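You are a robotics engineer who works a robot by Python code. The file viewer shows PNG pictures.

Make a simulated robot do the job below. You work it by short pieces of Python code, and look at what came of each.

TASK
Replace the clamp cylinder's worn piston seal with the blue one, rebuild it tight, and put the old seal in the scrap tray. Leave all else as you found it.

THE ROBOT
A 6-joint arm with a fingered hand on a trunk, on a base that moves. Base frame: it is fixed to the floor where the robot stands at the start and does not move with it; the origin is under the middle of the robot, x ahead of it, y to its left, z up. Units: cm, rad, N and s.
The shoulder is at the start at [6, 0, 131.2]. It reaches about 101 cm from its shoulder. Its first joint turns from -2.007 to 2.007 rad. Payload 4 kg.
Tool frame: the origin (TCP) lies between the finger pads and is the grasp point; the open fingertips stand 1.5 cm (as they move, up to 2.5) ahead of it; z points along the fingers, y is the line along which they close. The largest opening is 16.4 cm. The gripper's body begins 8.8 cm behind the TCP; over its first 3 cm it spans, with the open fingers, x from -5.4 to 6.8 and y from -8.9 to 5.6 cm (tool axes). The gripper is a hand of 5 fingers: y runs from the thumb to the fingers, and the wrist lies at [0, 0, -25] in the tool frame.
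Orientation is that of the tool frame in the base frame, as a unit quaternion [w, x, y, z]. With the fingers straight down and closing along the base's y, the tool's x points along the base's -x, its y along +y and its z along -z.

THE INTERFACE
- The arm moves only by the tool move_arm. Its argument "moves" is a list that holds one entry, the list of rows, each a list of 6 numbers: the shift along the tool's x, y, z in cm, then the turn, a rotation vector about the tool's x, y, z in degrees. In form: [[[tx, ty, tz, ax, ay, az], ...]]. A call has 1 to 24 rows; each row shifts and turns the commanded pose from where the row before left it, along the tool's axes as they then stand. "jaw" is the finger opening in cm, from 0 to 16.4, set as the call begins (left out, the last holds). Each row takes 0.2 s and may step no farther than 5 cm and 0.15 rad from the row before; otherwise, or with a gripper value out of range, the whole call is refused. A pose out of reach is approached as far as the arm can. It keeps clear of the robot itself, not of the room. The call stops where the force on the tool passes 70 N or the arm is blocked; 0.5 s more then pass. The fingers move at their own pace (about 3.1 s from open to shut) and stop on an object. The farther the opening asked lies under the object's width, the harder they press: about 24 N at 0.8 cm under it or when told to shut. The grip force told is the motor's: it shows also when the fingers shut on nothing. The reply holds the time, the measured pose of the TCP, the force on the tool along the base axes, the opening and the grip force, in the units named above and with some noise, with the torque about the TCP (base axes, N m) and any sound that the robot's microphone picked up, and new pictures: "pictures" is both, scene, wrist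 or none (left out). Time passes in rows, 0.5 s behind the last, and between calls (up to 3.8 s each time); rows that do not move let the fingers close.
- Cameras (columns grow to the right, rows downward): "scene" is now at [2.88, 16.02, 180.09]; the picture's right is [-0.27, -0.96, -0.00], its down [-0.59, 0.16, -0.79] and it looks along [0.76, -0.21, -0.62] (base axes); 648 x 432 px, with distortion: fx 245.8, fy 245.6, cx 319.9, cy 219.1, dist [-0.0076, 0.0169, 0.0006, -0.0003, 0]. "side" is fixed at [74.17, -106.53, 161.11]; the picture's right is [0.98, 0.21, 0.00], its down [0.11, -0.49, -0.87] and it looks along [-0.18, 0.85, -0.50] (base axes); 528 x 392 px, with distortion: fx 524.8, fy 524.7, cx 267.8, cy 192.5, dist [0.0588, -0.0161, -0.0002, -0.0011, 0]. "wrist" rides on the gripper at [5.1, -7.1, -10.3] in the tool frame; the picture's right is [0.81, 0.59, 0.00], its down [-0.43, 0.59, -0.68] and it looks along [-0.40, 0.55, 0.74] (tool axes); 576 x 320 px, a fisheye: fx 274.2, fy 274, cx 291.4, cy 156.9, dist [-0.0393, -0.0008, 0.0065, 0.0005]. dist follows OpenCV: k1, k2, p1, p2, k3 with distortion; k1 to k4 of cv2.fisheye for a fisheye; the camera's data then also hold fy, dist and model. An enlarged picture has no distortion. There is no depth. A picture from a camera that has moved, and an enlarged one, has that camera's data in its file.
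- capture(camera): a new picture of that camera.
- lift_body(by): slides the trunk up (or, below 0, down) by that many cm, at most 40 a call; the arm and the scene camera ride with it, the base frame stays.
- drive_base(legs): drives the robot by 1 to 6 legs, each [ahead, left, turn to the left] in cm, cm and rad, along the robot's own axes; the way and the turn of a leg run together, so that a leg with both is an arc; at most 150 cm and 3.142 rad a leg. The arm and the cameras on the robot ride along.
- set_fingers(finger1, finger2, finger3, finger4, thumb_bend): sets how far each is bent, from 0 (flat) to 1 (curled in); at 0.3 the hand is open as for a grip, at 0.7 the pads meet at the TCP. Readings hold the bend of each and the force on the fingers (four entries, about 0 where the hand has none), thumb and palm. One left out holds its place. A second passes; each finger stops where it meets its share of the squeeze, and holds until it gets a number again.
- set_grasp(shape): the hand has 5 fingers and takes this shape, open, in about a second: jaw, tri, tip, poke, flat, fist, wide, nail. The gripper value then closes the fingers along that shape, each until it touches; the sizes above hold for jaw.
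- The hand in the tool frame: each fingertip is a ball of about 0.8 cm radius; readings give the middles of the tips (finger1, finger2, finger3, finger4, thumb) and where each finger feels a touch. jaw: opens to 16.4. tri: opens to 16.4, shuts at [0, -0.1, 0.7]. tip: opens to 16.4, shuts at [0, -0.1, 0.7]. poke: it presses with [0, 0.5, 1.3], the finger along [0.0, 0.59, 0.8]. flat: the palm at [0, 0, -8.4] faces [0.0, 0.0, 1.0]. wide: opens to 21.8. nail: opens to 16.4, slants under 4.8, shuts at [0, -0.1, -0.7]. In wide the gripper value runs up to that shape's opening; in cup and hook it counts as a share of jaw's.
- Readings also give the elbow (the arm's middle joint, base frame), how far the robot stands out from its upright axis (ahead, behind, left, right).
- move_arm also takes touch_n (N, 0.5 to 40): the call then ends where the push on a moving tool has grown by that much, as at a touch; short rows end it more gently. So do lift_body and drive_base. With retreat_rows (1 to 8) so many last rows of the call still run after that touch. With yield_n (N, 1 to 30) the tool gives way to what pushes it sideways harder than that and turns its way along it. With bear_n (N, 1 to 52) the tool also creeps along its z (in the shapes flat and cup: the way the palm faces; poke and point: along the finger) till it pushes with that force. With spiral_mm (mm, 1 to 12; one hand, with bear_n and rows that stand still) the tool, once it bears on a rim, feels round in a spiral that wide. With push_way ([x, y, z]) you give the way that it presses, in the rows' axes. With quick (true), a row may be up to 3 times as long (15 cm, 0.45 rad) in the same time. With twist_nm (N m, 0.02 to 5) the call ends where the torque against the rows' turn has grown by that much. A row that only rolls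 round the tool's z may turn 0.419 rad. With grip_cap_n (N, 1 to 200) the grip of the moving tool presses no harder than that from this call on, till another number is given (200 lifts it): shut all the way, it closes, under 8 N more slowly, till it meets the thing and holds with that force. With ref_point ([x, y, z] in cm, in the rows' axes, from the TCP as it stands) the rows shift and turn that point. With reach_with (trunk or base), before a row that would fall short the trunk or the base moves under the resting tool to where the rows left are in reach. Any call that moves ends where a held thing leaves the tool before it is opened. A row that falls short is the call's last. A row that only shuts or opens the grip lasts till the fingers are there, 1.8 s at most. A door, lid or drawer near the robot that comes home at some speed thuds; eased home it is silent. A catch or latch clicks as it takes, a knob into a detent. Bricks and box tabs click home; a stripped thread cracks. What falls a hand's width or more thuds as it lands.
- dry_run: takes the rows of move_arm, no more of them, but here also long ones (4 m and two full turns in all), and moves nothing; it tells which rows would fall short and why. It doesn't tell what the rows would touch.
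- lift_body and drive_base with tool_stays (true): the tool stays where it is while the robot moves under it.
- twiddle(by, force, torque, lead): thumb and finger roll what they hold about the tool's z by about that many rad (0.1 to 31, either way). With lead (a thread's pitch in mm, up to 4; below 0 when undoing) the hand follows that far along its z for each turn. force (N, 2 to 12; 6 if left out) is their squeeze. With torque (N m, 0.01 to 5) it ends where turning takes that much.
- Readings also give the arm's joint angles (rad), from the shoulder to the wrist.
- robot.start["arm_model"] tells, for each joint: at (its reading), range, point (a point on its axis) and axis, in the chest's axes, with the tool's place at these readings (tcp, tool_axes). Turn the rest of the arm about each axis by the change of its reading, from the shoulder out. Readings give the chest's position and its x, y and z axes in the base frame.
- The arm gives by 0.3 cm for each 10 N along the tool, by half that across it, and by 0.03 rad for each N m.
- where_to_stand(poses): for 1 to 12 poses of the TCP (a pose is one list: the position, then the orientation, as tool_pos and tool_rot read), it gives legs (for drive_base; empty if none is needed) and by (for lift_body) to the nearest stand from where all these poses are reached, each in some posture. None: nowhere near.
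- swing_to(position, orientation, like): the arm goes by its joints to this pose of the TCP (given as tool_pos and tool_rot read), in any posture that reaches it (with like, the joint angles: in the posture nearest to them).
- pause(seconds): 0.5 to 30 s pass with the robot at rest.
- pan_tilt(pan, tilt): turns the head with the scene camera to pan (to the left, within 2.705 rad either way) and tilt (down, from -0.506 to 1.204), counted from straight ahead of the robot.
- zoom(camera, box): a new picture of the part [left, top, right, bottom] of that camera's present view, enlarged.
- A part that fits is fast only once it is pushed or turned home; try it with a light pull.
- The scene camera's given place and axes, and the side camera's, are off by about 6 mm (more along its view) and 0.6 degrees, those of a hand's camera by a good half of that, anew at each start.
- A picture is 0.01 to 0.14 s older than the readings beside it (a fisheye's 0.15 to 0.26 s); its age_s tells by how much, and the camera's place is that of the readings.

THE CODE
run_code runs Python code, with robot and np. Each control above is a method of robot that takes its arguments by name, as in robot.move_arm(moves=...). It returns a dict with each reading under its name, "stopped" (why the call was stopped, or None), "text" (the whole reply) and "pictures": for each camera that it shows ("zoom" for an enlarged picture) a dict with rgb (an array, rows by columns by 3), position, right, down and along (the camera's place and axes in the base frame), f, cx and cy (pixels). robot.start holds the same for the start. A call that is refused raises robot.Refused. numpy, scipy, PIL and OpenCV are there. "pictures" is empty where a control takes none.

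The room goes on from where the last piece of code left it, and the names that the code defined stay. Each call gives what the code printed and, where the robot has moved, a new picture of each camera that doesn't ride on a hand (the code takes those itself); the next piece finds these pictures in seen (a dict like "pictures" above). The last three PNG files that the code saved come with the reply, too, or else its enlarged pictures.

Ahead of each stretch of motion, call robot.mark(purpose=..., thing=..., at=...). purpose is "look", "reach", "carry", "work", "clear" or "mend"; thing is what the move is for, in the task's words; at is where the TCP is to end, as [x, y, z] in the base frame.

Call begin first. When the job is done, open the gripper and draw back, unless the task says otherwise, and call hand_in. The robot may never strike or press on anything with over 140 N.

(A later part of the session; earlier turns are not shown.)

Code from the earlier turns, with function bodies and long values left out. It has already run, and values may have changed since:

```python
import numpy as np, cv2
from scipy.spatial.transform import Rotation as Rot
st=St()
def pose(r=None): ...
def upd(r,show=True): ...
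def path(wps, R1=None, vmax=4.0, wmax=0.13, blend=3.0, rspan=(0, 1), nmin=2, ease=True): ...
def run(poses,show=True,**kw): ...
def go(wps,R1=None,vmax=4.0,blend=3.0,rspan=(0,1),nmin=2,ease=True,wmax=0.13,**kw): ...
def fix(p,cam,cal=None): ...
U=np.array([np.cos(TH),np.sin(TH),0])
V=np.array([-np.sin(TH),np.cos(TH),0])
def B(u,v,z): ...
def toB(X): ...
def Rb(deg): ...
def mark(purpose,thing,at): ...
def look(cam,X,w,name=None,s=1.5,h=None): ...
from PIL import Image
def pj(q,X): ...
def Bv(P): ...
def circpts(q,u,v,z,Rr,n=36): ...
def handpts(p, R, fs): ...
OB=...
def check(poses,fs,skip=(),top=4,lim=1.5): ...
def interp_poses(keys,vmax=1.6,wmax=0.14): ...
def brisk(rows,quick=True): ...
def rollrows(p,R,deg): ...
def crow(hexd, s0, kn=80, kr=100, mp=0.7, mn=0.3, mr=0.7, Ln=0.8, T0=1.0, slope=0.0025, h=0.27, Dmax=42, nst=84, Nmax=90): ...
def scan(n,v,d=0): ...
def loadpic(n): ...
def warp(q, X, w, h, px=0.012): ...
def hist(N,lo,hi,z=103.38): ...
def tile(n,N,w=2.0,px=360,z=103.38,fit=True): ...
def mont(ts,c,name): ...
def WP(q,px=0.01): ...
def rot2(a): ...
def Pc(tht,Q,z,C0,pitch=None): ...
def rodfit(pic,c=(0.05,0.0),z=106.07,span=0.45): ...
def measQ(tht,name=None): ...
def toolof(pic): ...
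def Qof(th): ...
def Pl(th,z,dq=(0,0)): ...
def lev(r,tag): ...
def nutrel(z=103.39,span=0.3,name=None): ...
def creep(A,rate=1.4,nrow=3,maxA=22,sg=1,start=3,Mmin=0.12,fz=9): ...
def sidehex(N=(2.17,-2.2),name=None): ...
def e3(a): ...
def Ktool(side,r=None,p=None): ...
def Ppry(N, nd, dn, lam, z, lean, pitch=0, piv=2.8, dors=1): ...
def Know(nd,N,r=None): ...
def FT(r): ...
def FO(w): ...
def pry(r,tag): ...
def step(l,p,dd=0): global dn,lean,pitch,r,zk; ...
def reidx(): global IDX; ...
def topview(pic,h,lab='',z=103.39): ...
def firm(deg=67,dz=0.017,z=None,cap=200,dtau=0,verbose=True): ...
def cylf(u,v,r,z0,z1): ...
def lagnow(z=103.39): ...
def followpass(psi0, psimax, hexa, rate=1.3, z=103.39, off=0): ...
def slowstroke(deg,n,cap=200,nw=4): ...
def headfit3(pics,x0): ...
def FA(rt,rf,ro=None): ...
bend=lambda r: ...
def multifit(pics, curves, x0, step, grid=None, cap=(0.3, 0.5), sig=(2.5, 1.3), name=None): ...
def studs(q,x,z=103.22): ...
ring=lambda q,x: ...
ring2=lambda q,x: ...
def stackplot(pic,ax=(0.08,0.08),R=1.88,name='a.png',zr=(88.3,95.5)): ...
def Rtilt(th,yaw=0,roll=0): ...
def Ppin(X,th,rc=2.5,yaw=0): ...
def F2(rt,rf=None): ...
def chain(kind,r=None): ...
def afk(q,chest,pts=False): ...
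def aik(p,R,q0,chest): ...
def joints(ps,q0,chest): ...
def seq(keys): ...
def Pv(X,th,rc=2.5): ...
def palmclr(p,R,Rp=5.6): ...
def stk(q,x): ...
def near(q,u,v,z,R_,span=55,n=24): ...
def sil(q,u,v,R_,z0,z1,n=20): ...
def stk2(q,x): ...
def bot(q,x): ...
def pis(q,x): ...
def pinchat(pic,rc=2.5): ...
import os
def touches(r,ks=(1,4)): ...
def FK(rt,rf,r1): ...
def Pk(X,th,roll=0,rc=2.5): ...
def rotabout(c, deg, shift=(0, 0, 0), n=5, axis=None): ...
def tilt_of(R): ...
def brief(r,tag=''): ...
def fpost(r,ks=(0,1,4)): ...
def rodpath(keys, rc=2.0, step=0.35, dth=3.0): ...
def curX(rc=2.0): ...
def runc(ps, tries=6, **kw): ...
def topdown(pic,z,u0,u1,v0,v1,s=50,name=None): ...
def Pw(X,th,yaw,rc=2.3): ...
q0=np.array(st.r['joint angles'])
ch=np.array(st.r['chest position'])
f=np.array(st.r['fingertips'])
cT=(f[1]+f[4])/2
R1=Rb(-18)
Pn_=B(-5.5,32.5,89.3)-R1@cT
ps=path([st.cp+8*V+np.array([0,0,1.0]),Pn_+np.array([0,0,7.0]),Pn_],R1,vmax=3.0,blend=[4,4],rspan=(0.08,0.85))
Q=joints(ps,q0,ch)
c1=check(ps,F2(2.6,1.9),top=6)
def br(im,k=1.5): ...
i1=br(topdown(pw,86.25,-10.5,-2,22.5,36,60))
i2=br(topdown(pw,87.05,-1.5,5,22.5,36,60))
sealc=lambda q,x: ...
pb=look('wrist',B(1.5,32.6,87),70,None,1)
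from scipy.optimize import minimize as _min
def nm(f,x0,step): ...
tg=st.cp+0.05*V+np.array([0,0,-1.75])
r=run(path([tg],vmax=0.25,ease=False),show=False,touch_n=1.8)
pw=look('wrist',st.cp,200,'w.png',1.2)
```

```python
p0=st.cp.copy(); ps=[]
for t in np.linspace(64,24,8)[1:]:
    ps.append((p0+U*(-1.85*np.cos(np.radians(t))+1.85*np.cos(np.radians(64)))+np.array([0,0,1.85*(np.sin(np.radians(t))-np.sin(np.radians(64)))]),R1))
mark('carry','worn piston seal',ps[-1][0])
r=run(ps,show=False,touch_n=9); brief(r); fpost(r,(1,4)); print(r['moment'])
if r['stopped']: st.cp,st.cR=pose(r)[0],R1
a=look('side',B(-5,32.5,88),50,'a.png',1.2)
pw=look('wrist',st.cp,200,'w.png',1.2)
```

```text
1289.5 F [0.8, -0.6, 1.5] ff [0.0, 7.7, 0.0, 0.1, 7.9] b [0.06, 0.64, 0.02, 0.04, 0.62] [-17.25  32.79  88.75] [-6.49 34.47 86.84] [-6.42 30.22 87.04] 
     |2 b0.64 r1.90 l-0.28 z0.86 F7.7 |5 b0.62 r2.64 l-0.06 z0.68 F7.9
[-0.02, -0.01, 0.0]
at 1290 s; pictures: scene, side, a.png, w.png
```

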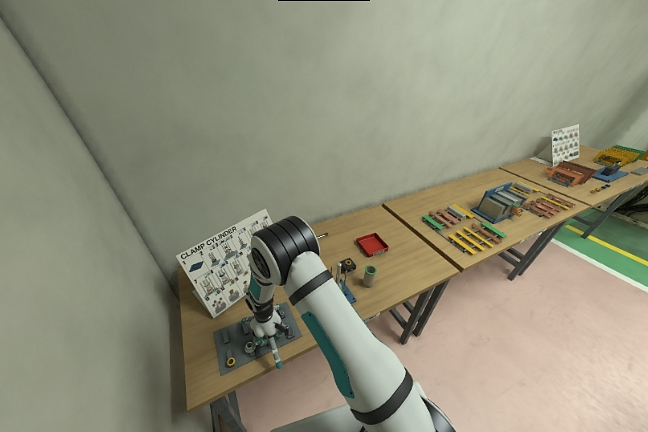

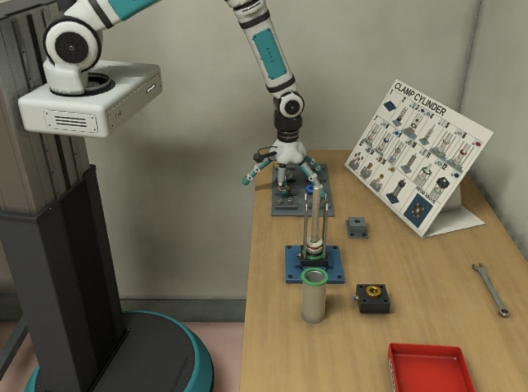

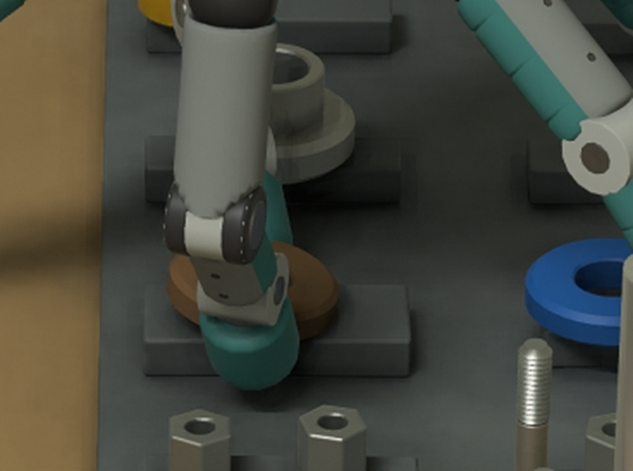

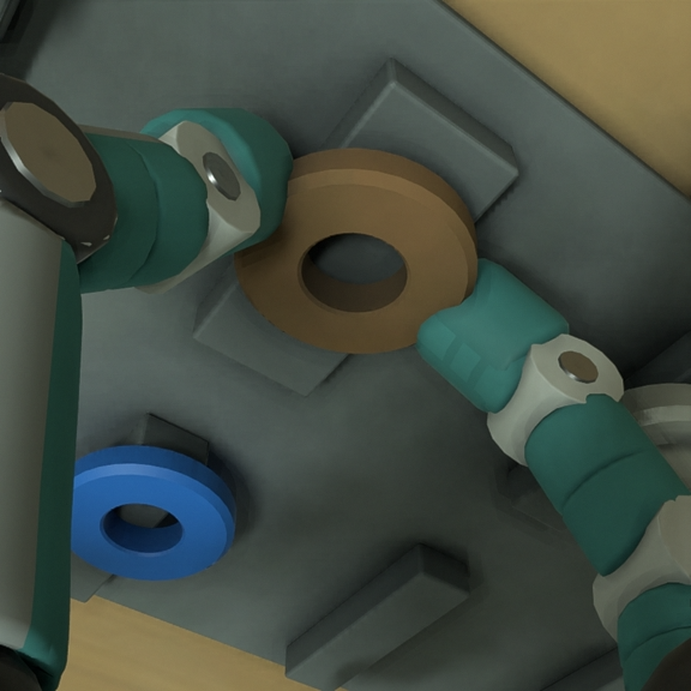

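```python
mark('clear','worn piston seal',st.cp+np.array([0,0,2.5]))
r=robot.set_fingers(finger2=bend(3.4),thumb_bend=bend(3.4)); upd(r,False); brief(r); fpost(r,(1,4))
BL=np.array([1.39,32.585]); PB=Ppin((BL[0],BL[1]+0.1,86.75),0,2.25,0); print(toB(PB[0]))
ps=path([st.cp+np.array([0,0,2.6]),PB[0]+np.array([0,0,2.8]),PB[0]+np.array([0,0,0.0])],PB[1],vmax=1.6,blend=1.3)
assert check(ps,F2(3.4,3.4),top=6,skip=('blue',))>0.2
mark('reach','blue seal',PB[0])
r=run(ps,show=False); brief(r); fpost(r,(1,4))
a=look('side',B(-2,32.5,88),70,'a.png',1.2)
pw=look('wrist',st.cp,260,'w.png',1.2)
pb=look('wrist',B(1.4,32.6,87),110,None,1)
print(multifit([pb],lambda q,x:sealc(q,x),[1.4,32.6,87.05],[0.05,0.05,0.05],[np.arange(-0.3,0.31,0.1)]*2+[[0]],name='b.png'))
```

```text
1290.8 F [-0.6, -0.5, 0.4] ff [0.0, 0.0, 0.0, 0.0, 0.1] b [0.06, 0.57, 0.02, 0.04, 0.57] [-17.2   32.77  88.73] [-6.76 35.96 87.  ] [-6.7  29.42 86.98] 
     |2 b0.57 r3.42 l-0.12 z0.67 F0.0 |5 b0.57 r3.49 l0.00 z0.72 F0.1
[ 2.085 32.685 87.45 ]
  clear: [('half', 0.57, 'f2', 0), ('park2', 0.72, 'f4', 0), ('mat', 0.86, 'f2', 9), ('bench', 1.03, 'f2', 9), ('ribN1', 1.25, 'f5', 0)]
 1293.1 F [-0.2, 0.2, 0.6] ff [0.0, 0.1, 0.0, 0.0, 0.0] b [0.06, 0.57, 0.02, 0.04, 0.57] [-9.58 32.69 88.47] [ 0.91 35.98 86.76] [ 0.92 29.34 86.7 ] 
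     |2 b0.57 r3.50 l-0.04 z0.64 F0.1 |5 b0.57 r3.49 l0.00 z0.72 F0.0
(array([ 1.285, 32.422, 87.261]), np.float64(0.365))
at 1293 s; pictures: scene, side, a.png, w.png, b.png
```

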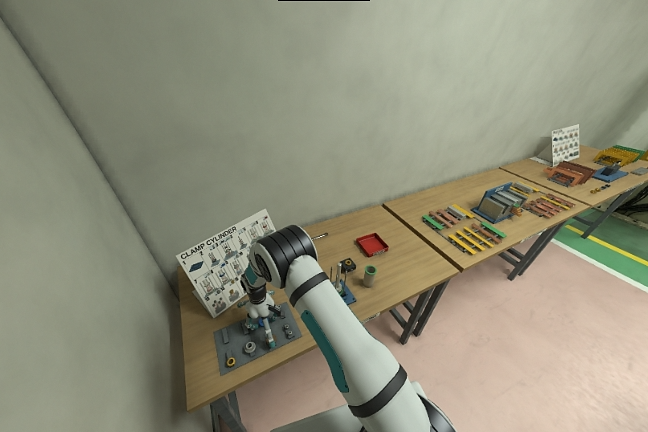

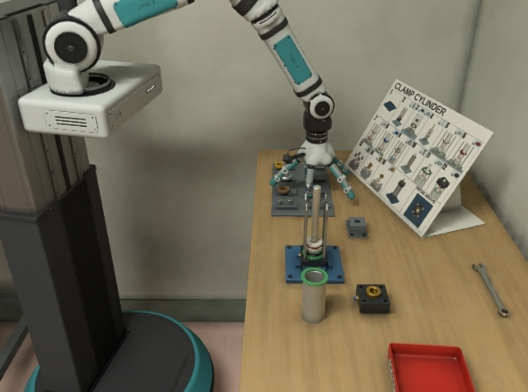

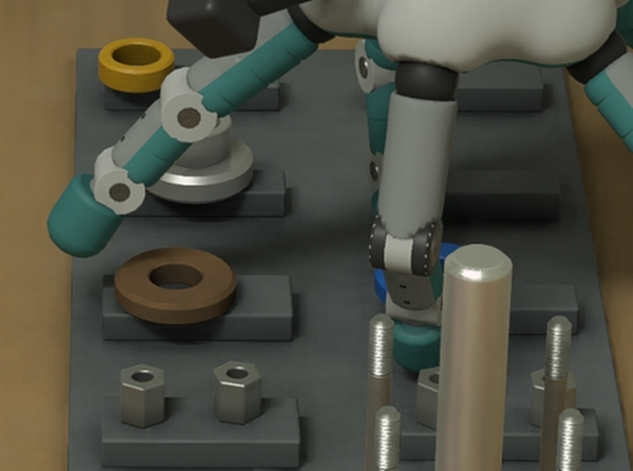

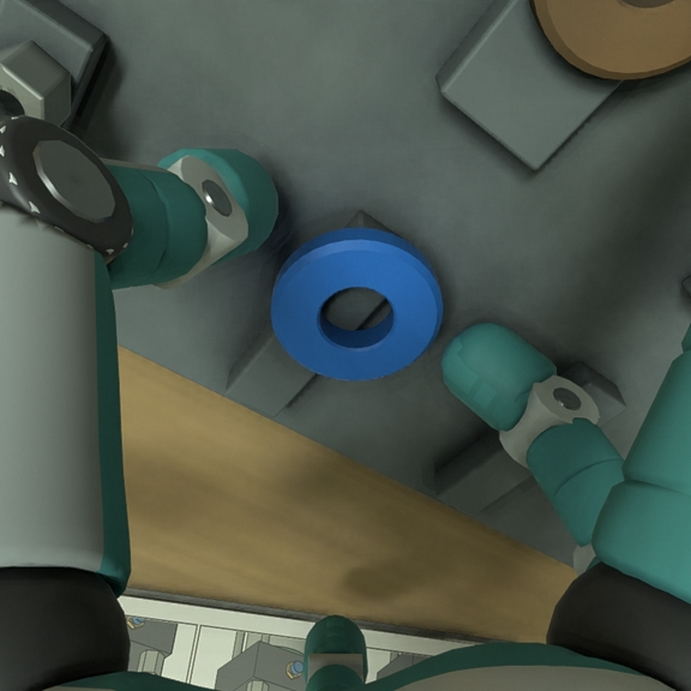

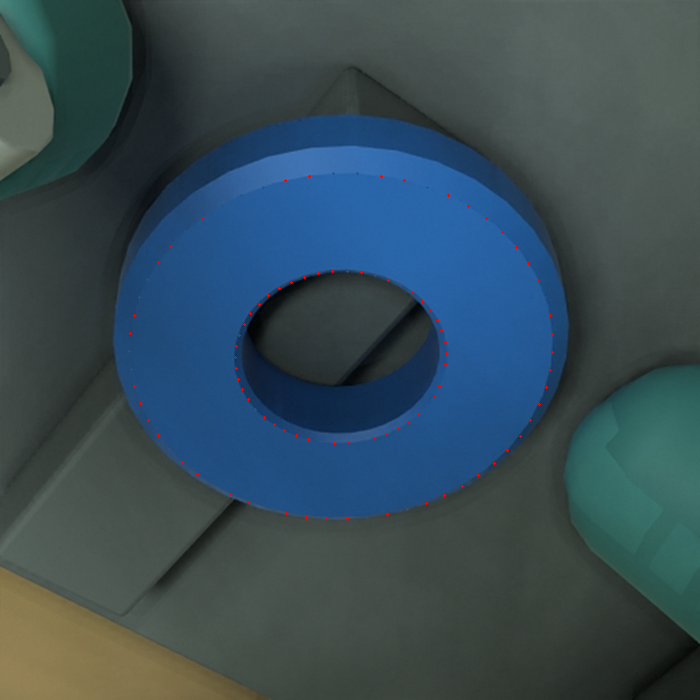

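```python
OB['old']=cylf(-6.6,32.4,1.92,86.25,87.05); OB.pop('blue',None)
r=robot.set_fingers(finger2=bend(1.8),thumb_bend=bend(2.1)); upd(r,False); brief(r); fpost(r,(1,4))
r=robot.pause(seconds=0.5); upd(r,False); brief(r); fpost(r,(1,4)); touches(r)
pw=look('wrist',st.cp,160,'w.png',1.2)
```

```text
1294.3 F [-0.7, 0.0, 1.2] ff [0.0, 5.2, 0.0, 0.1, 5.6] b [0.06, 0.58, 0.02, 0.04, 0.62] [-9.53 32.7  88.57] [ 1.31 35.48 86.39] [ 1.37 30.62 86.94] 
     |2 b0.58 r2.91 l0.14 z1.11 F5.2 |5 b0.62 r2.16 l0.02 z0.58 F5.6
 1294.8 F [-0.5, -0.3, 1.6] ff [0.0, 5.3, 0.0, 0.0, 5.4] b [0.06, 0.58, 0.02, 0.04, 0.62] [-9.52 32.71 88.55] [ 1.32 35.49 86.37] [ 1.48 30.65 86.98] 
     |2 b0.58 r2.91 l0.14 z1.11 F5.3 |5 b0.62 r2.11 l-0.07 z0.52 F5.4
     |2: F5.3 tip[ 1.32 35.49 86.37] c[ 1.33 34.88 86.48] |5: F5.4 tip[ 1.48 30.65 86.98] c[ 1.59 31.17 86.88]
at 1295 s; pictures: scene, side, w.png
```

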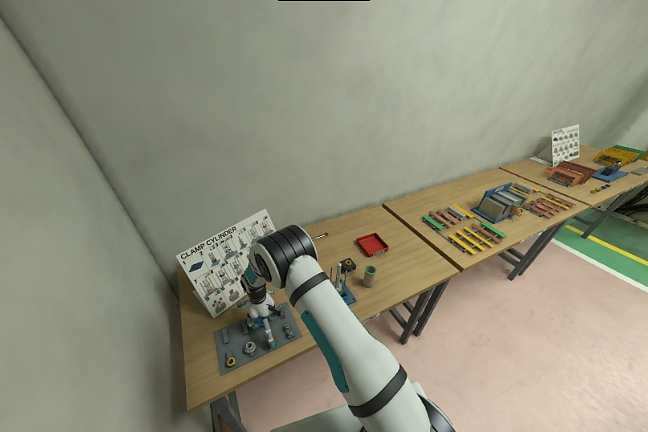

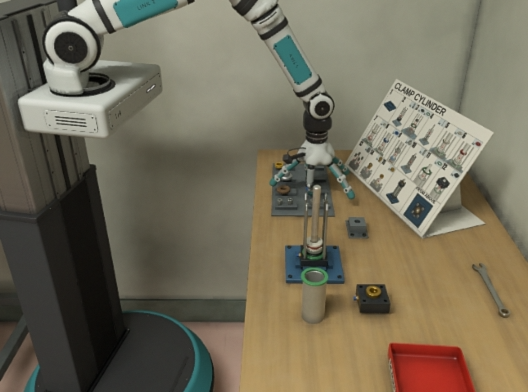

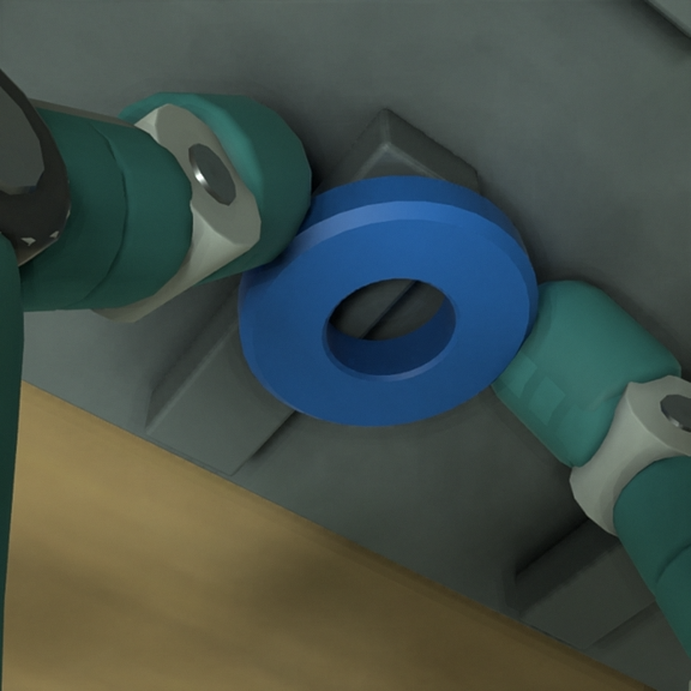

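```python
f=np.array(st.r['fingertips']); cT=(f[1]+f[4])/2; print(cT)
R2=Rb(-108); PA=B(0.05,0.0,108.6)-R2@cT
ps=path([st.cp+np.array([0,0,9.0]),B(0.5,14,110.5),PA+np.array([0,0,1.2])+2.5*V,PA],R2,vmax=3.0,blend=[5,5,1.2],rspan=(0.12,0.85))
c1=check(ps[1:],F2(2.1,2.9),top=6); assert c1>0.7
mark('carry','blue seal',PA)
r=run(ps,show=False); brief(r); fpost(r,(1,4))
if r['stopped']: st.cp,st.cR=pose(r)
a=look('side',B(0,0,107.5),50,'a.png',1.2)
pw=look('wrist',B(0,0,107.5),150,'w.png',1.2)
b=look('scene',B(0,0,107.5),40,'b.png',1.2)
```

```text
[0.765 0.165 0.815]
  clear: > 1.5
 1299.1 F [-0.2, 0.5, 0.0] ff [0.0, 4.9, 0.0, 0.1, 4.6] b [0.06, 0.58, 0.02, 0.04, 0.62] [ -0.48  10.94 110.54] [  2.38   0.11 108.45] [ -2.46  -0.08 109.03] 
     |2 b0.58 r2.91 l0.14 z1.11 F4.9 |5 b0.62 r2.11 l-0.07 z0.52 F4.6
at 1299 s; pictures: scene, side, a.png, w.png, b.png
```

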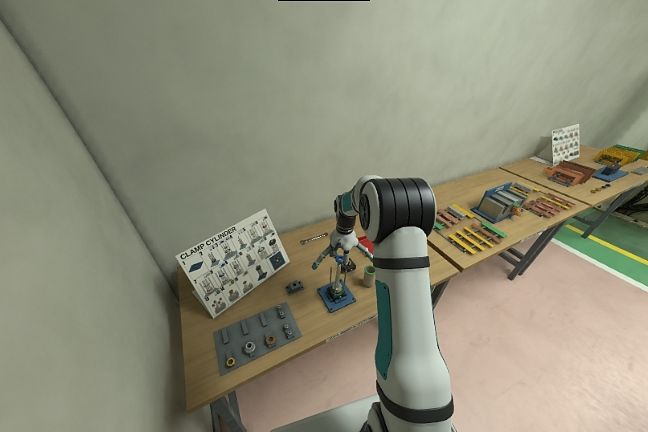

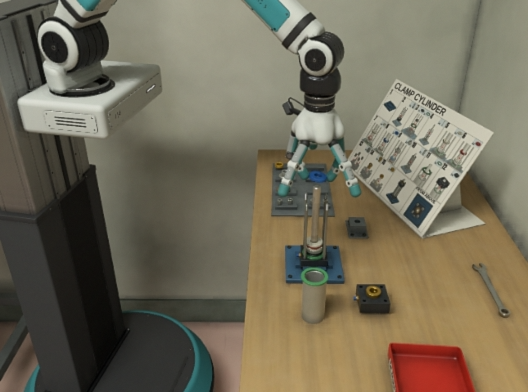

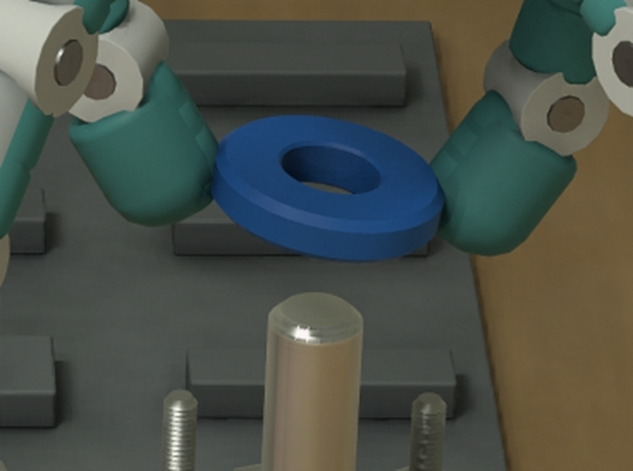

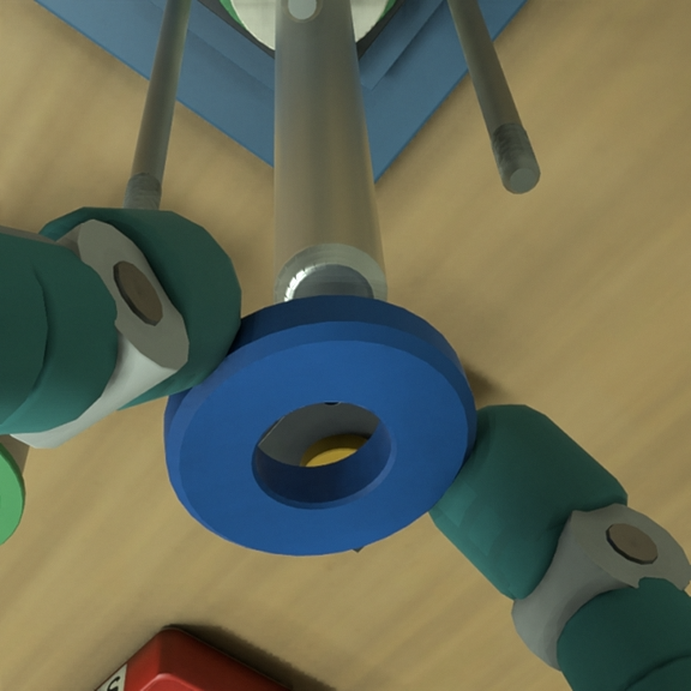

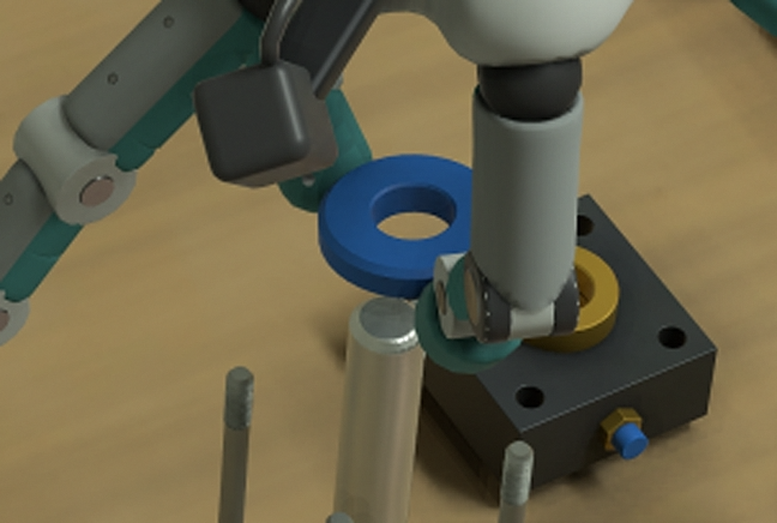

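```python
def nm(f,x0,step):
    x0=np.array(x0,float); S=np.vstack([x0,x0+np.diag(np.broadcast_to(np.array(step,float),x0.shape))]); return _min(f,x0,method='Nelder-Mead',options=dict(initial_simplex=S,xatol=1e-3,fatol=1e-5,maxfev=1500))
def tcirc(q,c,tu,tv,dz,Rr,n=48,a0=0,a1=360):
    # circle on a ring whose axis leans by tu (toward +u) and tv (toward +v), degrees
    nrm=np.array([np.tan(np.radians(tu)),np.tan(np.radians(tv)),1.0]); nrm/=np.linalg.norm(nrm); e1=np.array([1,0,0])-nrm*nrm[0]; e1/=np.linalg.norm(e1); e2=np.cross(nrm,e1)
    a=np.radians(np.linspace(a0,a1,n+1)); Vv=pj(q,Bv(np.array(c)+dz*nrm+Rr*(np.cos(a)[:,None]*e1+np.sin(a)[:,None]*e2))); e=np.diff(Vv,axis=0)
    return (Vv[1:]+Vv[:-1])/2,np.c_[-e[:,1],e[:,0]]/np.linalg.norm(e,axis=1)[:,None]
def camaz(q,c): cam=toB(q['position']); return np.degrees(np.arctan2(cam[1]-c[1],cam[0]-c[0]))
def sealcurves(q,x):
    c=x[:3]; az=camaz(q,c)
    return [tcirc(q,c,x[3],x[4],0,0.86,32),tcirc(q,c,x[3],x[4],0,1.74,48),tcirc(q,c,x[3],x[4],-0.18,1.92,16,az-60,az+60),tcirc(q,c,x[3],x[4],-0.72,1.92,16,az-60,az+60),tcirc(q,c,x[3],x[4],-0.74,0.83,8,az+140,az+220)]
def rodc(q,x): return [circpts(q,x[0],x[1],106.07,0.57,30)[:2],near(q,x[0],x[1],105.85,0.8,80,16)]+sil(q,x[0],x[1],0.8,104,105.7,12)
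def shifted(pic,Xm,Xt):
    # the picture with its principal point moved so that what was fitted at Xm lies at Xt
    q=fix(pic,pic['cam']); d=pj(q,B(*Xm))[0]-pj(q,B(*Xt))[0]; o=dict(pic); o['cx']=pic['cx']+d[0]; o['cy']=pic['cy']+d[1]; return o
g9=np.arange(-0.6,0.61,0.1); sh=[]
for pic,nme in ((a,'a.png'),(pw,None),(b,None)):
    x,s=multifit([pic],rodc,[0,0],0.04,[g9,g9],name=None); print(pic['cam'],x,s); sh.append(shifted(pic,(x[0],x[1],106.07),(0,0,106.07)))
x,s=multifit(sh,sealcurves,[0.2,0.1,108.9,9,0],[0.06,0.06,0.06,2,2],[[-0.2,0,0.2]]*3+[[0],[-6,0,6]],name='a.png'); print(x,s)
```

```text
side [-0.031  0.135] 0.358
wrist [-0.064  0.017] 0.305
scene [ 0.022 -0.023] 0.413
[  0.142  -0.413 108.99    7.615   0.613] 0.355
at 1299 s; pictures: none, as the robot has not moved
```

```python
im=Image.open('a.png'); print(im.size,os.getcwd()); im.resize((im.width*2//3,im.height*2//3),Image.LANCZOS).save('b.png')
```

```text
(2680, 700) /workdir/runs/start0
at 1299 s; pictures: b.png
```

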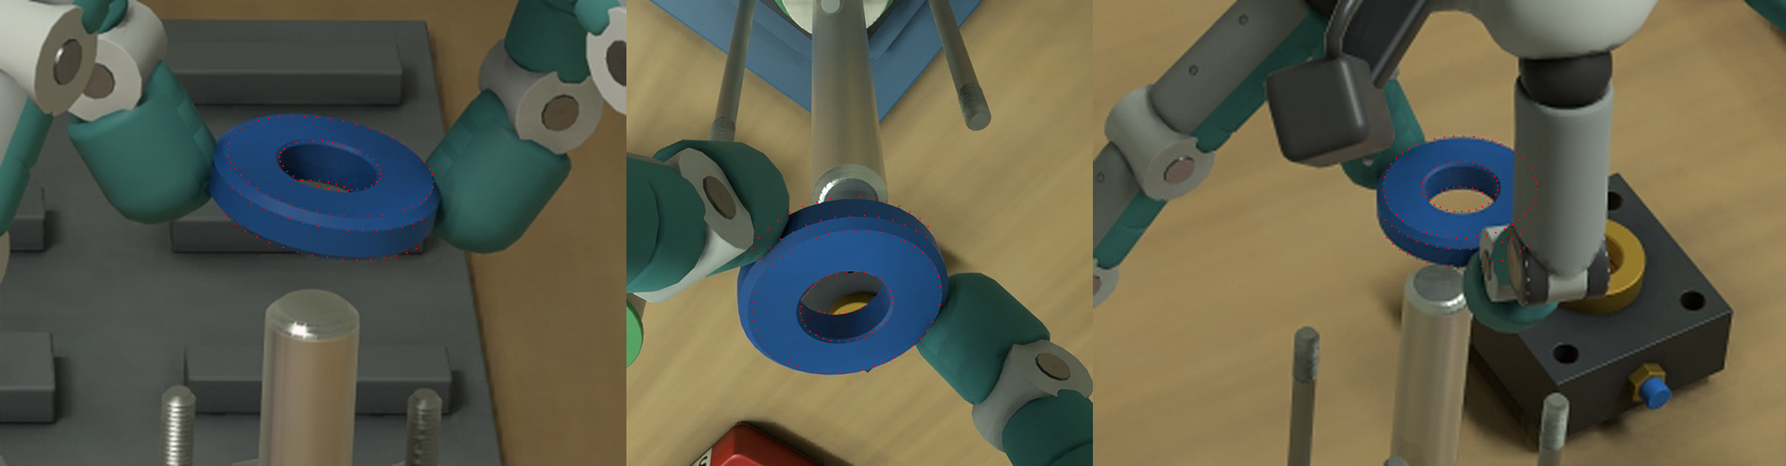

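```python
SC=B(0.09,-0.41,108.6)           # seal centre now (rod top taken as 0,0)
cS=st.cR.T@(SC-st.cp); RC=Rot.from_rotvec(-np.radians(7.6)*V).as_matrix()@st.cR; print(cS)
def Ps(z,th,yaw=0,off=(0,0)):
    R=Rot.from_rotvec([0,0,np.radians(yaw)]).as_matrix()@Rot.from_rotvec(-np.radians(th)*U).as_matrix()@RC; return B(off[0],off[1],z)-R@cS,R
fs=F2(2.11,2.91)
for yaw in (0,-6):
  print('yaw',yaw)
  for z in [92.4,93.4,94.4,95.4,96.4,97.4,98.4]:
    row=''
    for th in [46,42,38,34,30,24,16,8,0]:
        p,R=Ps(z,th,yaw); P,rad,lab=handpts(p,R,fs)
        ds=[(OB[n](P)-rad) for n in ['tie+1+1','tie-1+1','tie+1-1','tie-1-1']]; dd=np.min(ds,0); d2=palmclr(p,R).min()
        row+=f' {th}:{dd.min():5.2f}{lab[int(dd.argmin())]}/{d2:5.2f}'
    print(z,row)
```

```text
[0.387 0.33  0.815]
yaw 0
92.4  46:-0.93f3/ 0.18 42:-0.72f3/-0.31 38:-0.42palm/-0.67 34:-0.65palm/-1.36 30:-0.70palm/-1.61 24:-1.24palm/-1.89 16:-1.45wrist/-2.51 8:-1.29wrist/-2.53 0:-1.19palm/-2.54
93.4  46:-0.93f3/ 0.77 42:-0.72f3/ 0.39 38:-0.24f3/-0.28 34:-0.12f2/-0.54 30:-0.62palm/-0.75 24:-0.76palm/-1.51 16:-1.05palm/-2.51 8:-0.59f2/-2.53 0:-0.81palm/-2.54
94.4  46:-0.19f2/ 1.23 42:-0.17f2/ 0.76 38:-0.15f2/ 0.50 34:-0.12f2/-0.04 30:-0.08f2/-0.60 24:-0.23f3/-1.51 16:-0.08palm/-2.16 8:-0.28f2/-2.39 0: 0.17palm/-2.45
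95.4  46:-0.19f2/ 1.74 42:-0.17f2/ 1.45 38:-0.15f2/ 0.80 34:-0.12f2/ 0.37 30:-0.08f2/ 0.03 24:-0.01f2/-0.80 16: 0.10f2/-1.21 8: 0.07f2/-1.41 0: 0.40f2/-1.46
96.4  46:-0.19f2/ 2.43 42:-0.17f2/ 1.93 38:-0.15f2/ 1.54 34:-0.12f2/ 1.19 30:-0.08f2/ 0.49 24:-0.01f2/ 0.10 16: 0.10f2/-0.25 8: 0.25f2/-0.43 0: 0.40f2/-0.47
97.4  46:-0.19f2/ 3.03 42:-0.17f2/ 2.66 38:-0.15f2/ 2.32 34:-0.12f2/ 1.61 30:-0.08f2/ 1.35 24:-0.01f2/ 1.01 16: 0.10f2/ 0.70 8: 0.25f2/ 0.56 0: 0.40f2/ 0.53
98.4  46:-0.19f2/ 3.72 42:-0.17f2/ 3.36 38:-0.15f2/ 2.70 34:-0.12f2/ 2.43 30:-0.08f2/ 2.21 24:-0.01f2/ 1.92 16: 0.10f2/ 1.65 8: 0.25f2/ 1.54 0: 0.40f2/ 1.52
yaw -6
92.4  46:-0.71f3/ 0.41 42:-0.79f3/-0.20 38:-0.49f3/-0.55 34:-0.85palm/-1.26 30:-0.92palm/-1.53 24:-1.49palm/-1.82 16:-1.38wrist/-2.52 8:-1.30wrist/-2.55 0:-1.42palm/-2.55
93.4  46:-0.71f3/ 0.90 42:-0.78f3/ 0.54 38:-0.35f3/-0.17 34:-0.30f3/-0.44 30:-0.60f3/-0.67 24:-0.91f3/-1.51 16:-0.83palm/-2.52 8:-0.53palm/-2.55 0:-0.85palm/-2.55
94.4  46:-0.00f3/ 1.57 42: 0.16f2/ 0.88 38: 0.18f2/ 0.61 34:-0.05f3/-0.06 30:-0.15f3/-0.60 24:-0.21f3/-1.51 16:-0.00palm/-2.16 8:-0.10f2/-2.39 0: 0.15palm/-2.45
95.4  46: 0.14f2/ 1.88 42: 0.16f2/ 1.42 38: 0.18f2/ 0.78 34: 0.21f2/ 0.36 30: 0.25f2/ 0.02 24: 0.32f2/-0.80 16: 0.43f2/-1.21 8: 0.27f2/-1.41 0: 0.48f5/-1.46
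96.4  46: 0.14f2/ 2.41 42: 0.16f2/ 1.91 38: 0.18f2/ 1.52 34: 0.21f2/ 1.18 30: 0.25f2/ 0.47 24: 0.32f2/ 0.10 16: 0.43f2/-0.25 8: 0.47f5/-0.43 0: 0.48f5/-0.47
97.4  46: 0.14f2/ 3.01 42: 0.16f2/ 2.64 38: 0.18f2/ 2.30 34: 0.21f2/ 1.60 30: 0.25f2/ 1.33 24: 0.32f2/ 1.01 16: 0.43f2/ 0.70 8: 0.47f5/ 0.55 0: 0.48f5/ 0.53
98.4  46: 0.14f2/ 3.70 42: 0.16f2/ 3.35 38: 0.18f2/ 2.68 34: 0.21f2/ 2.42 30: 0.25f2/ 2.19 24: 0.32f2/ 1.91 16: 0.43f2/ 1.65 8: 0.47f5/ 1.53 0: 0.48f5/ 1.52
at 1299 s; pictures: none, as the robot has not moved
```

```python
P=Ps(107.1,0,-6); mark('carry','blue seal',Ps(94.8,40,-6)[0])
r=go([P[0]],P[1],vmax=0.6,wmax=0.05,show=False); brief(r); fpost(r,(1,4))
def sealrel(x0,curves=sealcurves,zc=106.8,name='a.png'):
    pics=[look('side',B(0,0,zc),50,None,1),look('wrist',B(0,0,zc),150,None,1),look('scene',B(0,0,zc),40,None,1)]
    def rodc2(q,x): return [near(q,x[0],x[1],105.85,0.8,80,16)]+sil(q,x[0],x[1],0.8,103.8,105.6,14)
    sh=[]
    for pic in pics:
        x,s=multifit([pic],rodc2,RODOFF[pic['cam']],0.03,[np.arange(-0.2,0.21,0.1)]*2); print(pic['cam'],x,s,end='; '); sh.append(shifted(pic,(x[0],x[1],106.07),(0,0,106.07)))
    x,s=multifit(sh,curves,x0,[0.06,0.06,0.06,2,2],[[-0.15,0,0.15]]*3+[[0],[0]],name=name); print('\n',x,s)
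    im=Image.open(name); im.resize((im.width*2//3,im.height*2//3),Image.LANCZOS).save(name); return x
RODOFF={'side':[-0.03,0.135],'wrist':[-0.06,0.02],'scene':[0.02,-0.02]}
xs=sealrel([0,0,107.5,0,0])
```

```text
1300.4 F [0.0, 0.7, 0.7] ff [0.1, 4.9, 0.0, 0.0, 4.4] b [0.06, 0.58, 0.02, 0.04, 0.62] [  0.57  11.26 108.98] [  2.55   0.17 107.23] [ -2.32   0.48 107.18] 
     |2 b0.58 r2.91 l0.14 z1.11 F4.9 |5 b0.62 r2.11 l-0.07 z0.52 F4.4
side [-0.031  0.156] 0.493; wrist [0.1   0.122] 0.233; scene [-0.199  0.074] 0.342; 
 [ -0.024  -0.011 107.555   0.519   0.79 ] 0.274
at 1300 s; pictures: scene, side, a.png
```

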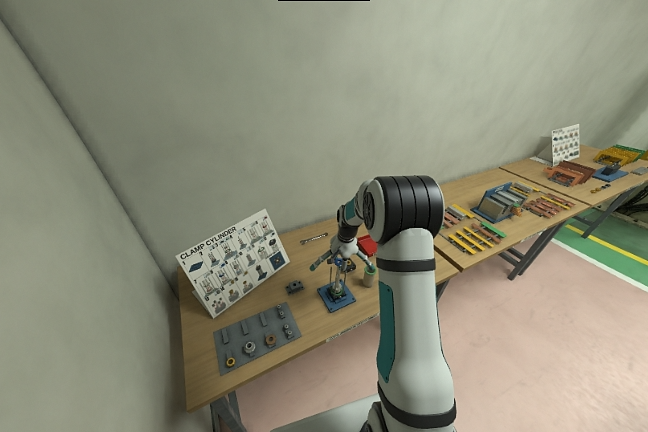

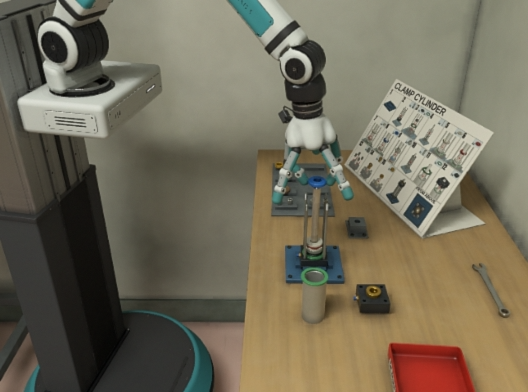

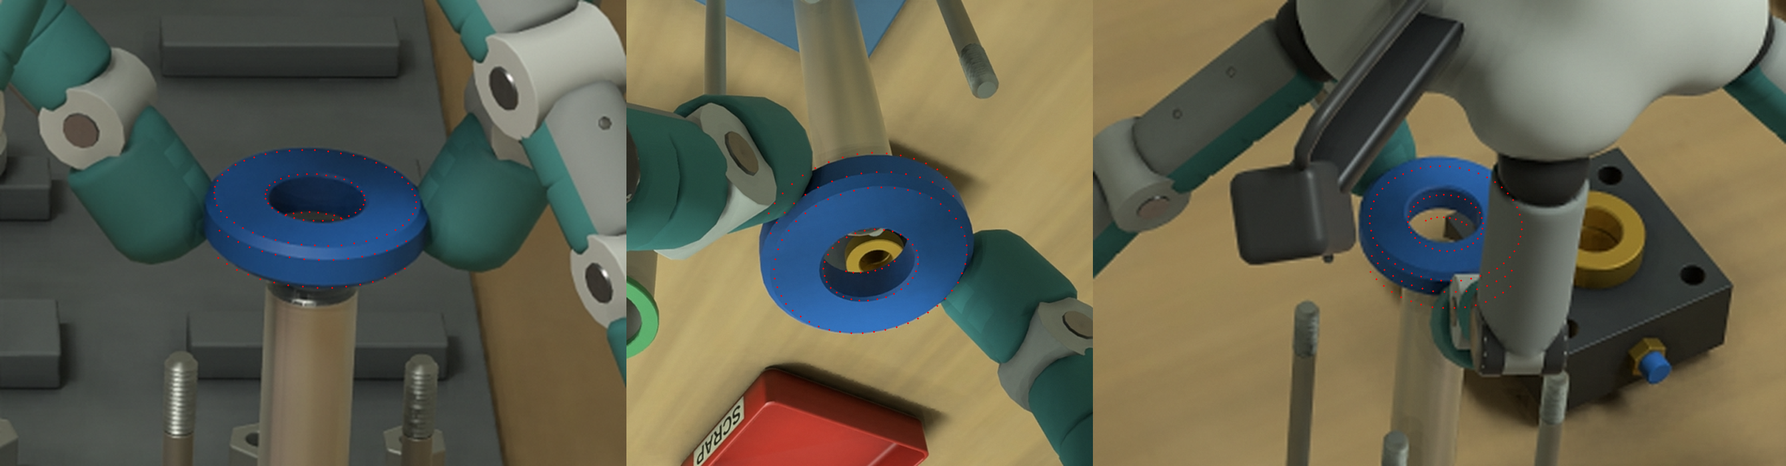

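```python
r=run(path([Ps(104.8,0,-6)[0]],vmax=0.3,ease=False),show=False,touch_n=3); brief(r); fpost(r,(1,4))
if not r['stopped']:
    r=run(path([Ps(98.2,0,-6)[0]],vmax=0.5,ease=False),show=False,touch_n=3); brief(r); fpost(r,(1,4))
if r['stopped']: st.cp=pose(r)[0]
a=look('side',B(0,0,99),90,'a.png',1.2)
pw=look('wrist',st.cp,220,'w.png',1.2)
```

```text
1302.4 F [-0.5, 0.6, -0.6] ff [0.0, 5.1, 0.1, 0.0, 4.5] b [0.06, 0.58, 0.02, 0.04, 0.62] [  0.44  11.27 106.61] [  2.38   0.17 104.86] [ -2.49   0.51 104.79] 
     |2 b0.58 r2.91 l0.14 z1.11 F5.1 |5 b0.62 r2.11 l-0.07 z0.52 F4.5
 1305.6 F [-0.2, 0.0, -0.4] ff [0.1, 4.9, 0.0, 0.0, 4.5] b [0.06, 0.58, 0.02, 0.04, 0.62] [ 0.41 11.25 99.97] [ 2.35  0.15 98.22] [-2.52  0.49 98.15] 
     |2 b0.58 r2.91 l0.14 z1.11 F4.9 |5 b0.62 r2.11 l-0.07 z0.52 F4.5
at 1306 s; pictures: scene, side, a.png, w.png
```

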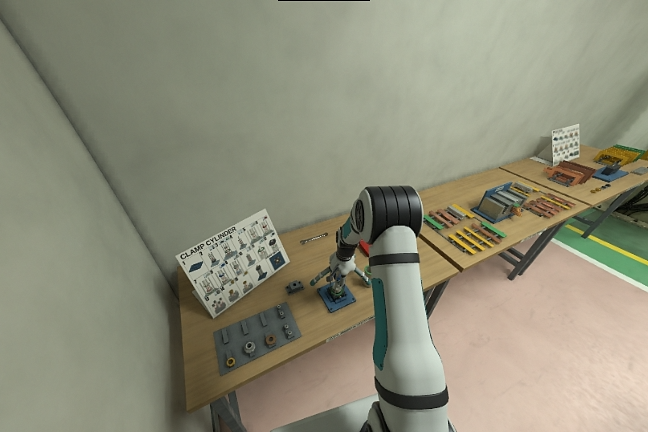

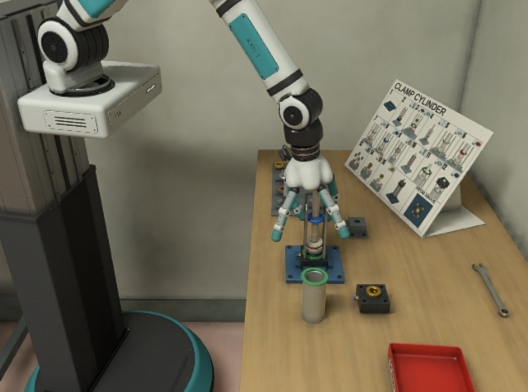

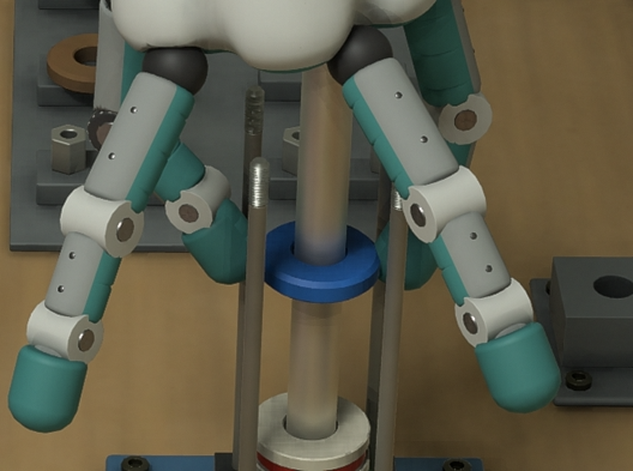

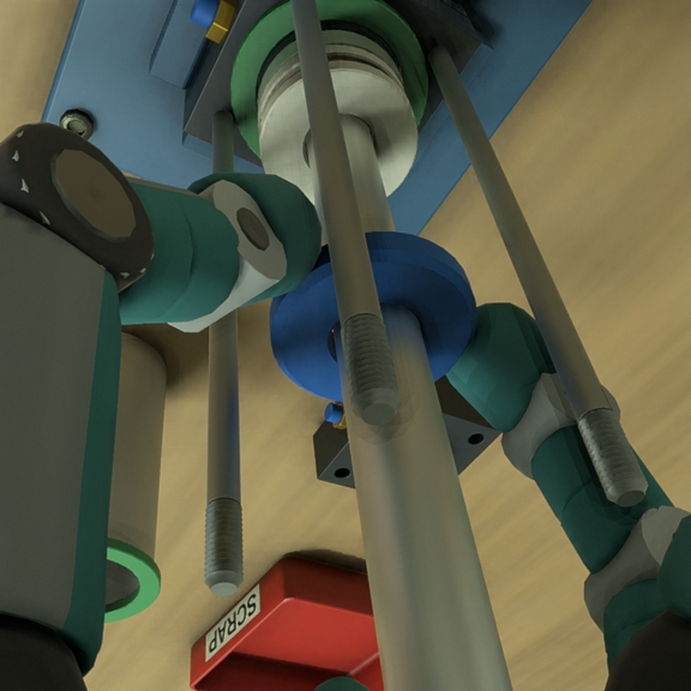

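```python
def hingepath(keys,step=0.4,dth=3.2):
    # rotate about the line between the two pads while the pinch sinks; keys: (dz,dtheta)
    f=np.array(st.r['fingertips']); p0,R0=st.cp.copy(),st.cR.copy(); c=p0+R0@((f[1]+f[4])/2); d=R0@(f[1]-f[4]); d[2]=0; d/=np.linalg.norm(d)
    K=np.array([(0,0)]+list(keys),float); out=[]
    for a_,b_ in zip(K[:-1],K[1:]):
        n=int(np.ceil(max(abs(b_[0]-a_[0])/step,abs(b_[1]-a_[1])/dth,1)))
        for i in range(1,n+1):
            k=a_+(b_-a_)*i/n; Q=Rot.from_rotvec(-d*np.radians(k[1])).as_matrix(); out.append((c+Q@(p0-c)+np.array([0,0,k[0]]),Q@R0))
    return out
touches(st.r)
ps=hingepath([(-0.6,13),(-1.6,29),(-2.6,37),(-3.4,41)])
check(ps,fs,skip=('collar',),top=6); print(np.round([palmclr(*p).min() for p in ps],2))
r=run(ps,show=False,touch_n=7); brief(r); fpost(r,(1,4)); touches(r)
if r['stopped']: st.cp,st.cR=pose(r)
a=look('side',B(0,0,95),70,'a.png',1.2)
pw=look('wrist',B(0,0,94),220,'w.png',1.2)
```

```text
|2: F4.9 tip[ 2.35  0.15 98.22] c[ 1.77  0.19 98.21] |5: F4.5 tip[-2.52  0.49 98.15] c[-2.01  0.32 98.21]
  clear: [('tie+1+1', 0.06, 'f2', 14), ('rod', 0.15, 'f3', 10), ('stack', 0.36, 'f5', 14), ('tie-1+1', 0.42, 'f5', 14), ('tie+1-1', 0.76, 'f3', 14), ('tie-1-1', 1.47, 'f5', 14)]
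[1.22 1.12 1.04 0.97 0.92 0.83 0.77 0.75 0.76 0.8  1.12 1.08 1.08 1.09 1.35]
 1309.0 F [2.2, 0.4, -0.8] ff [0.0, 2.0, 0.0, 0.0, 0.1] b [0.06, 0.62, 0.02, 0.04, 0.63] [ 0.46 10.21 90.39] [ 1.64  0.38 95.74] [-2.59  0.56 95.28] stopped in row 15: the held thing left the tool; the commanded pose is now the measured one
     |2 b0.62 r2.10 l-0.05 z0.87 F2.0 |5 b0.63 r2.39 l-0.01 z0.71 F0.1
     |2: F2.0 tip[ 1.64  0.38 95.74] c[ 2.37  2.12 97.13] |5: F0.1 tip[-2.59  0.56 95.28]
at 1309 s; pictures: scene, side, a.png, w.png
```

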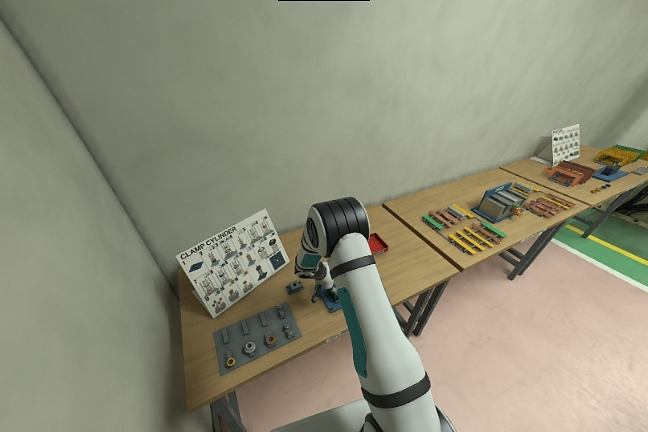

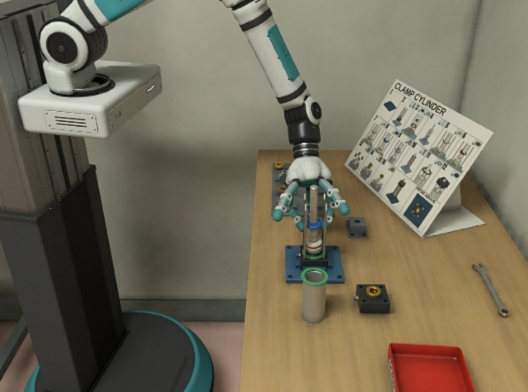

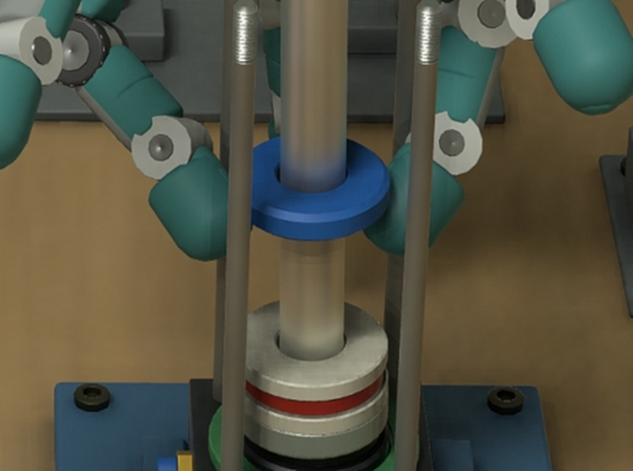

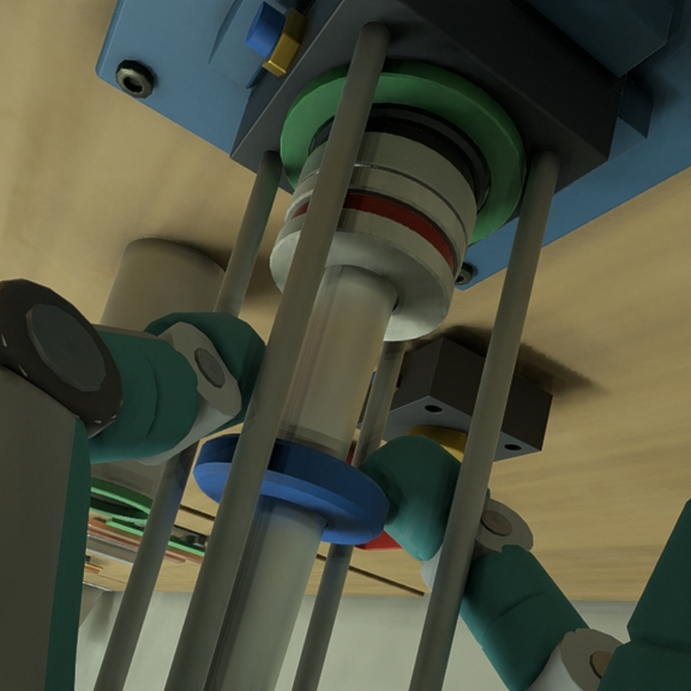

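```python
Pa=Pk((0.15,-0.05,94.7),44,0,2.1); Pb=Pk((0.12,-0.05,93.3),48,0,2.1)
ps=interp_poses([(st.cp,st.cR),Pa,Pb]) if False else None
sp,sR=st.cp.copy(),st.cR.copy()
ps=path([Pa[0]],Pa[1],vmax=0.4,wmax=0.05,ease=False); st.cp,st.cR=Pa; ps+=path([Pb[0]],Pb[1],vmax=0.35,wmax=0.05,ease=False); st.cp,st.cR=sp,sR
check(ps,F2(2.3,2.0),skip=('collar','stack'),top=6); print(np.round([palmclr(*p).min() for p in ps],2))
mark('carry','blue seal',Pb[0])
r=runc(ps); brief(r); fpost(r,(1,4)); touches(r)
a=look('side',B(0,0,93),60,'a.png',1.2)
```

```text
clear: [('tie+1+1', -0.04, 'f2', 0), ('rod', -0.01, 'f2', 0), ('tie-1+1', 0.11, 'f4', 7), ('bench', 0.44, 'f1', 8), ('tie+1-1', 0.9, 'f2', 6), ('tie-1-1', 0.95, 'f5', 3)]
[0.97 0.93 1.01 1.17 1.21 1.27 1.17 1.05 0.94]
 1311.4 F [1.3, -0.3, 0.4] ff [0.1, 1.7, 0.0, 0.1, 0.7] b [0.06, 0.67, 0.02, 0.0, 0.63] [ 0.1   8.36 86.46] [ 1.39 -0.65 93.51] [-1.98 -0.28 93.38] 
     |2 b0.67 r1.32 l0.08 z0.90 F1.7 |5 b0.63 r2.19 l-0.01 z0.72 F0.7
     |2: F1.7 tip[ 1.39 -0.65 93.51] c[ 0.76 -0.3  93.53] |5: F0.7 tip[-1.98 -0.28 93.38] c[-2.33  1.83 94.45]
at 1312 s; pictures: scene, side, a.png
```

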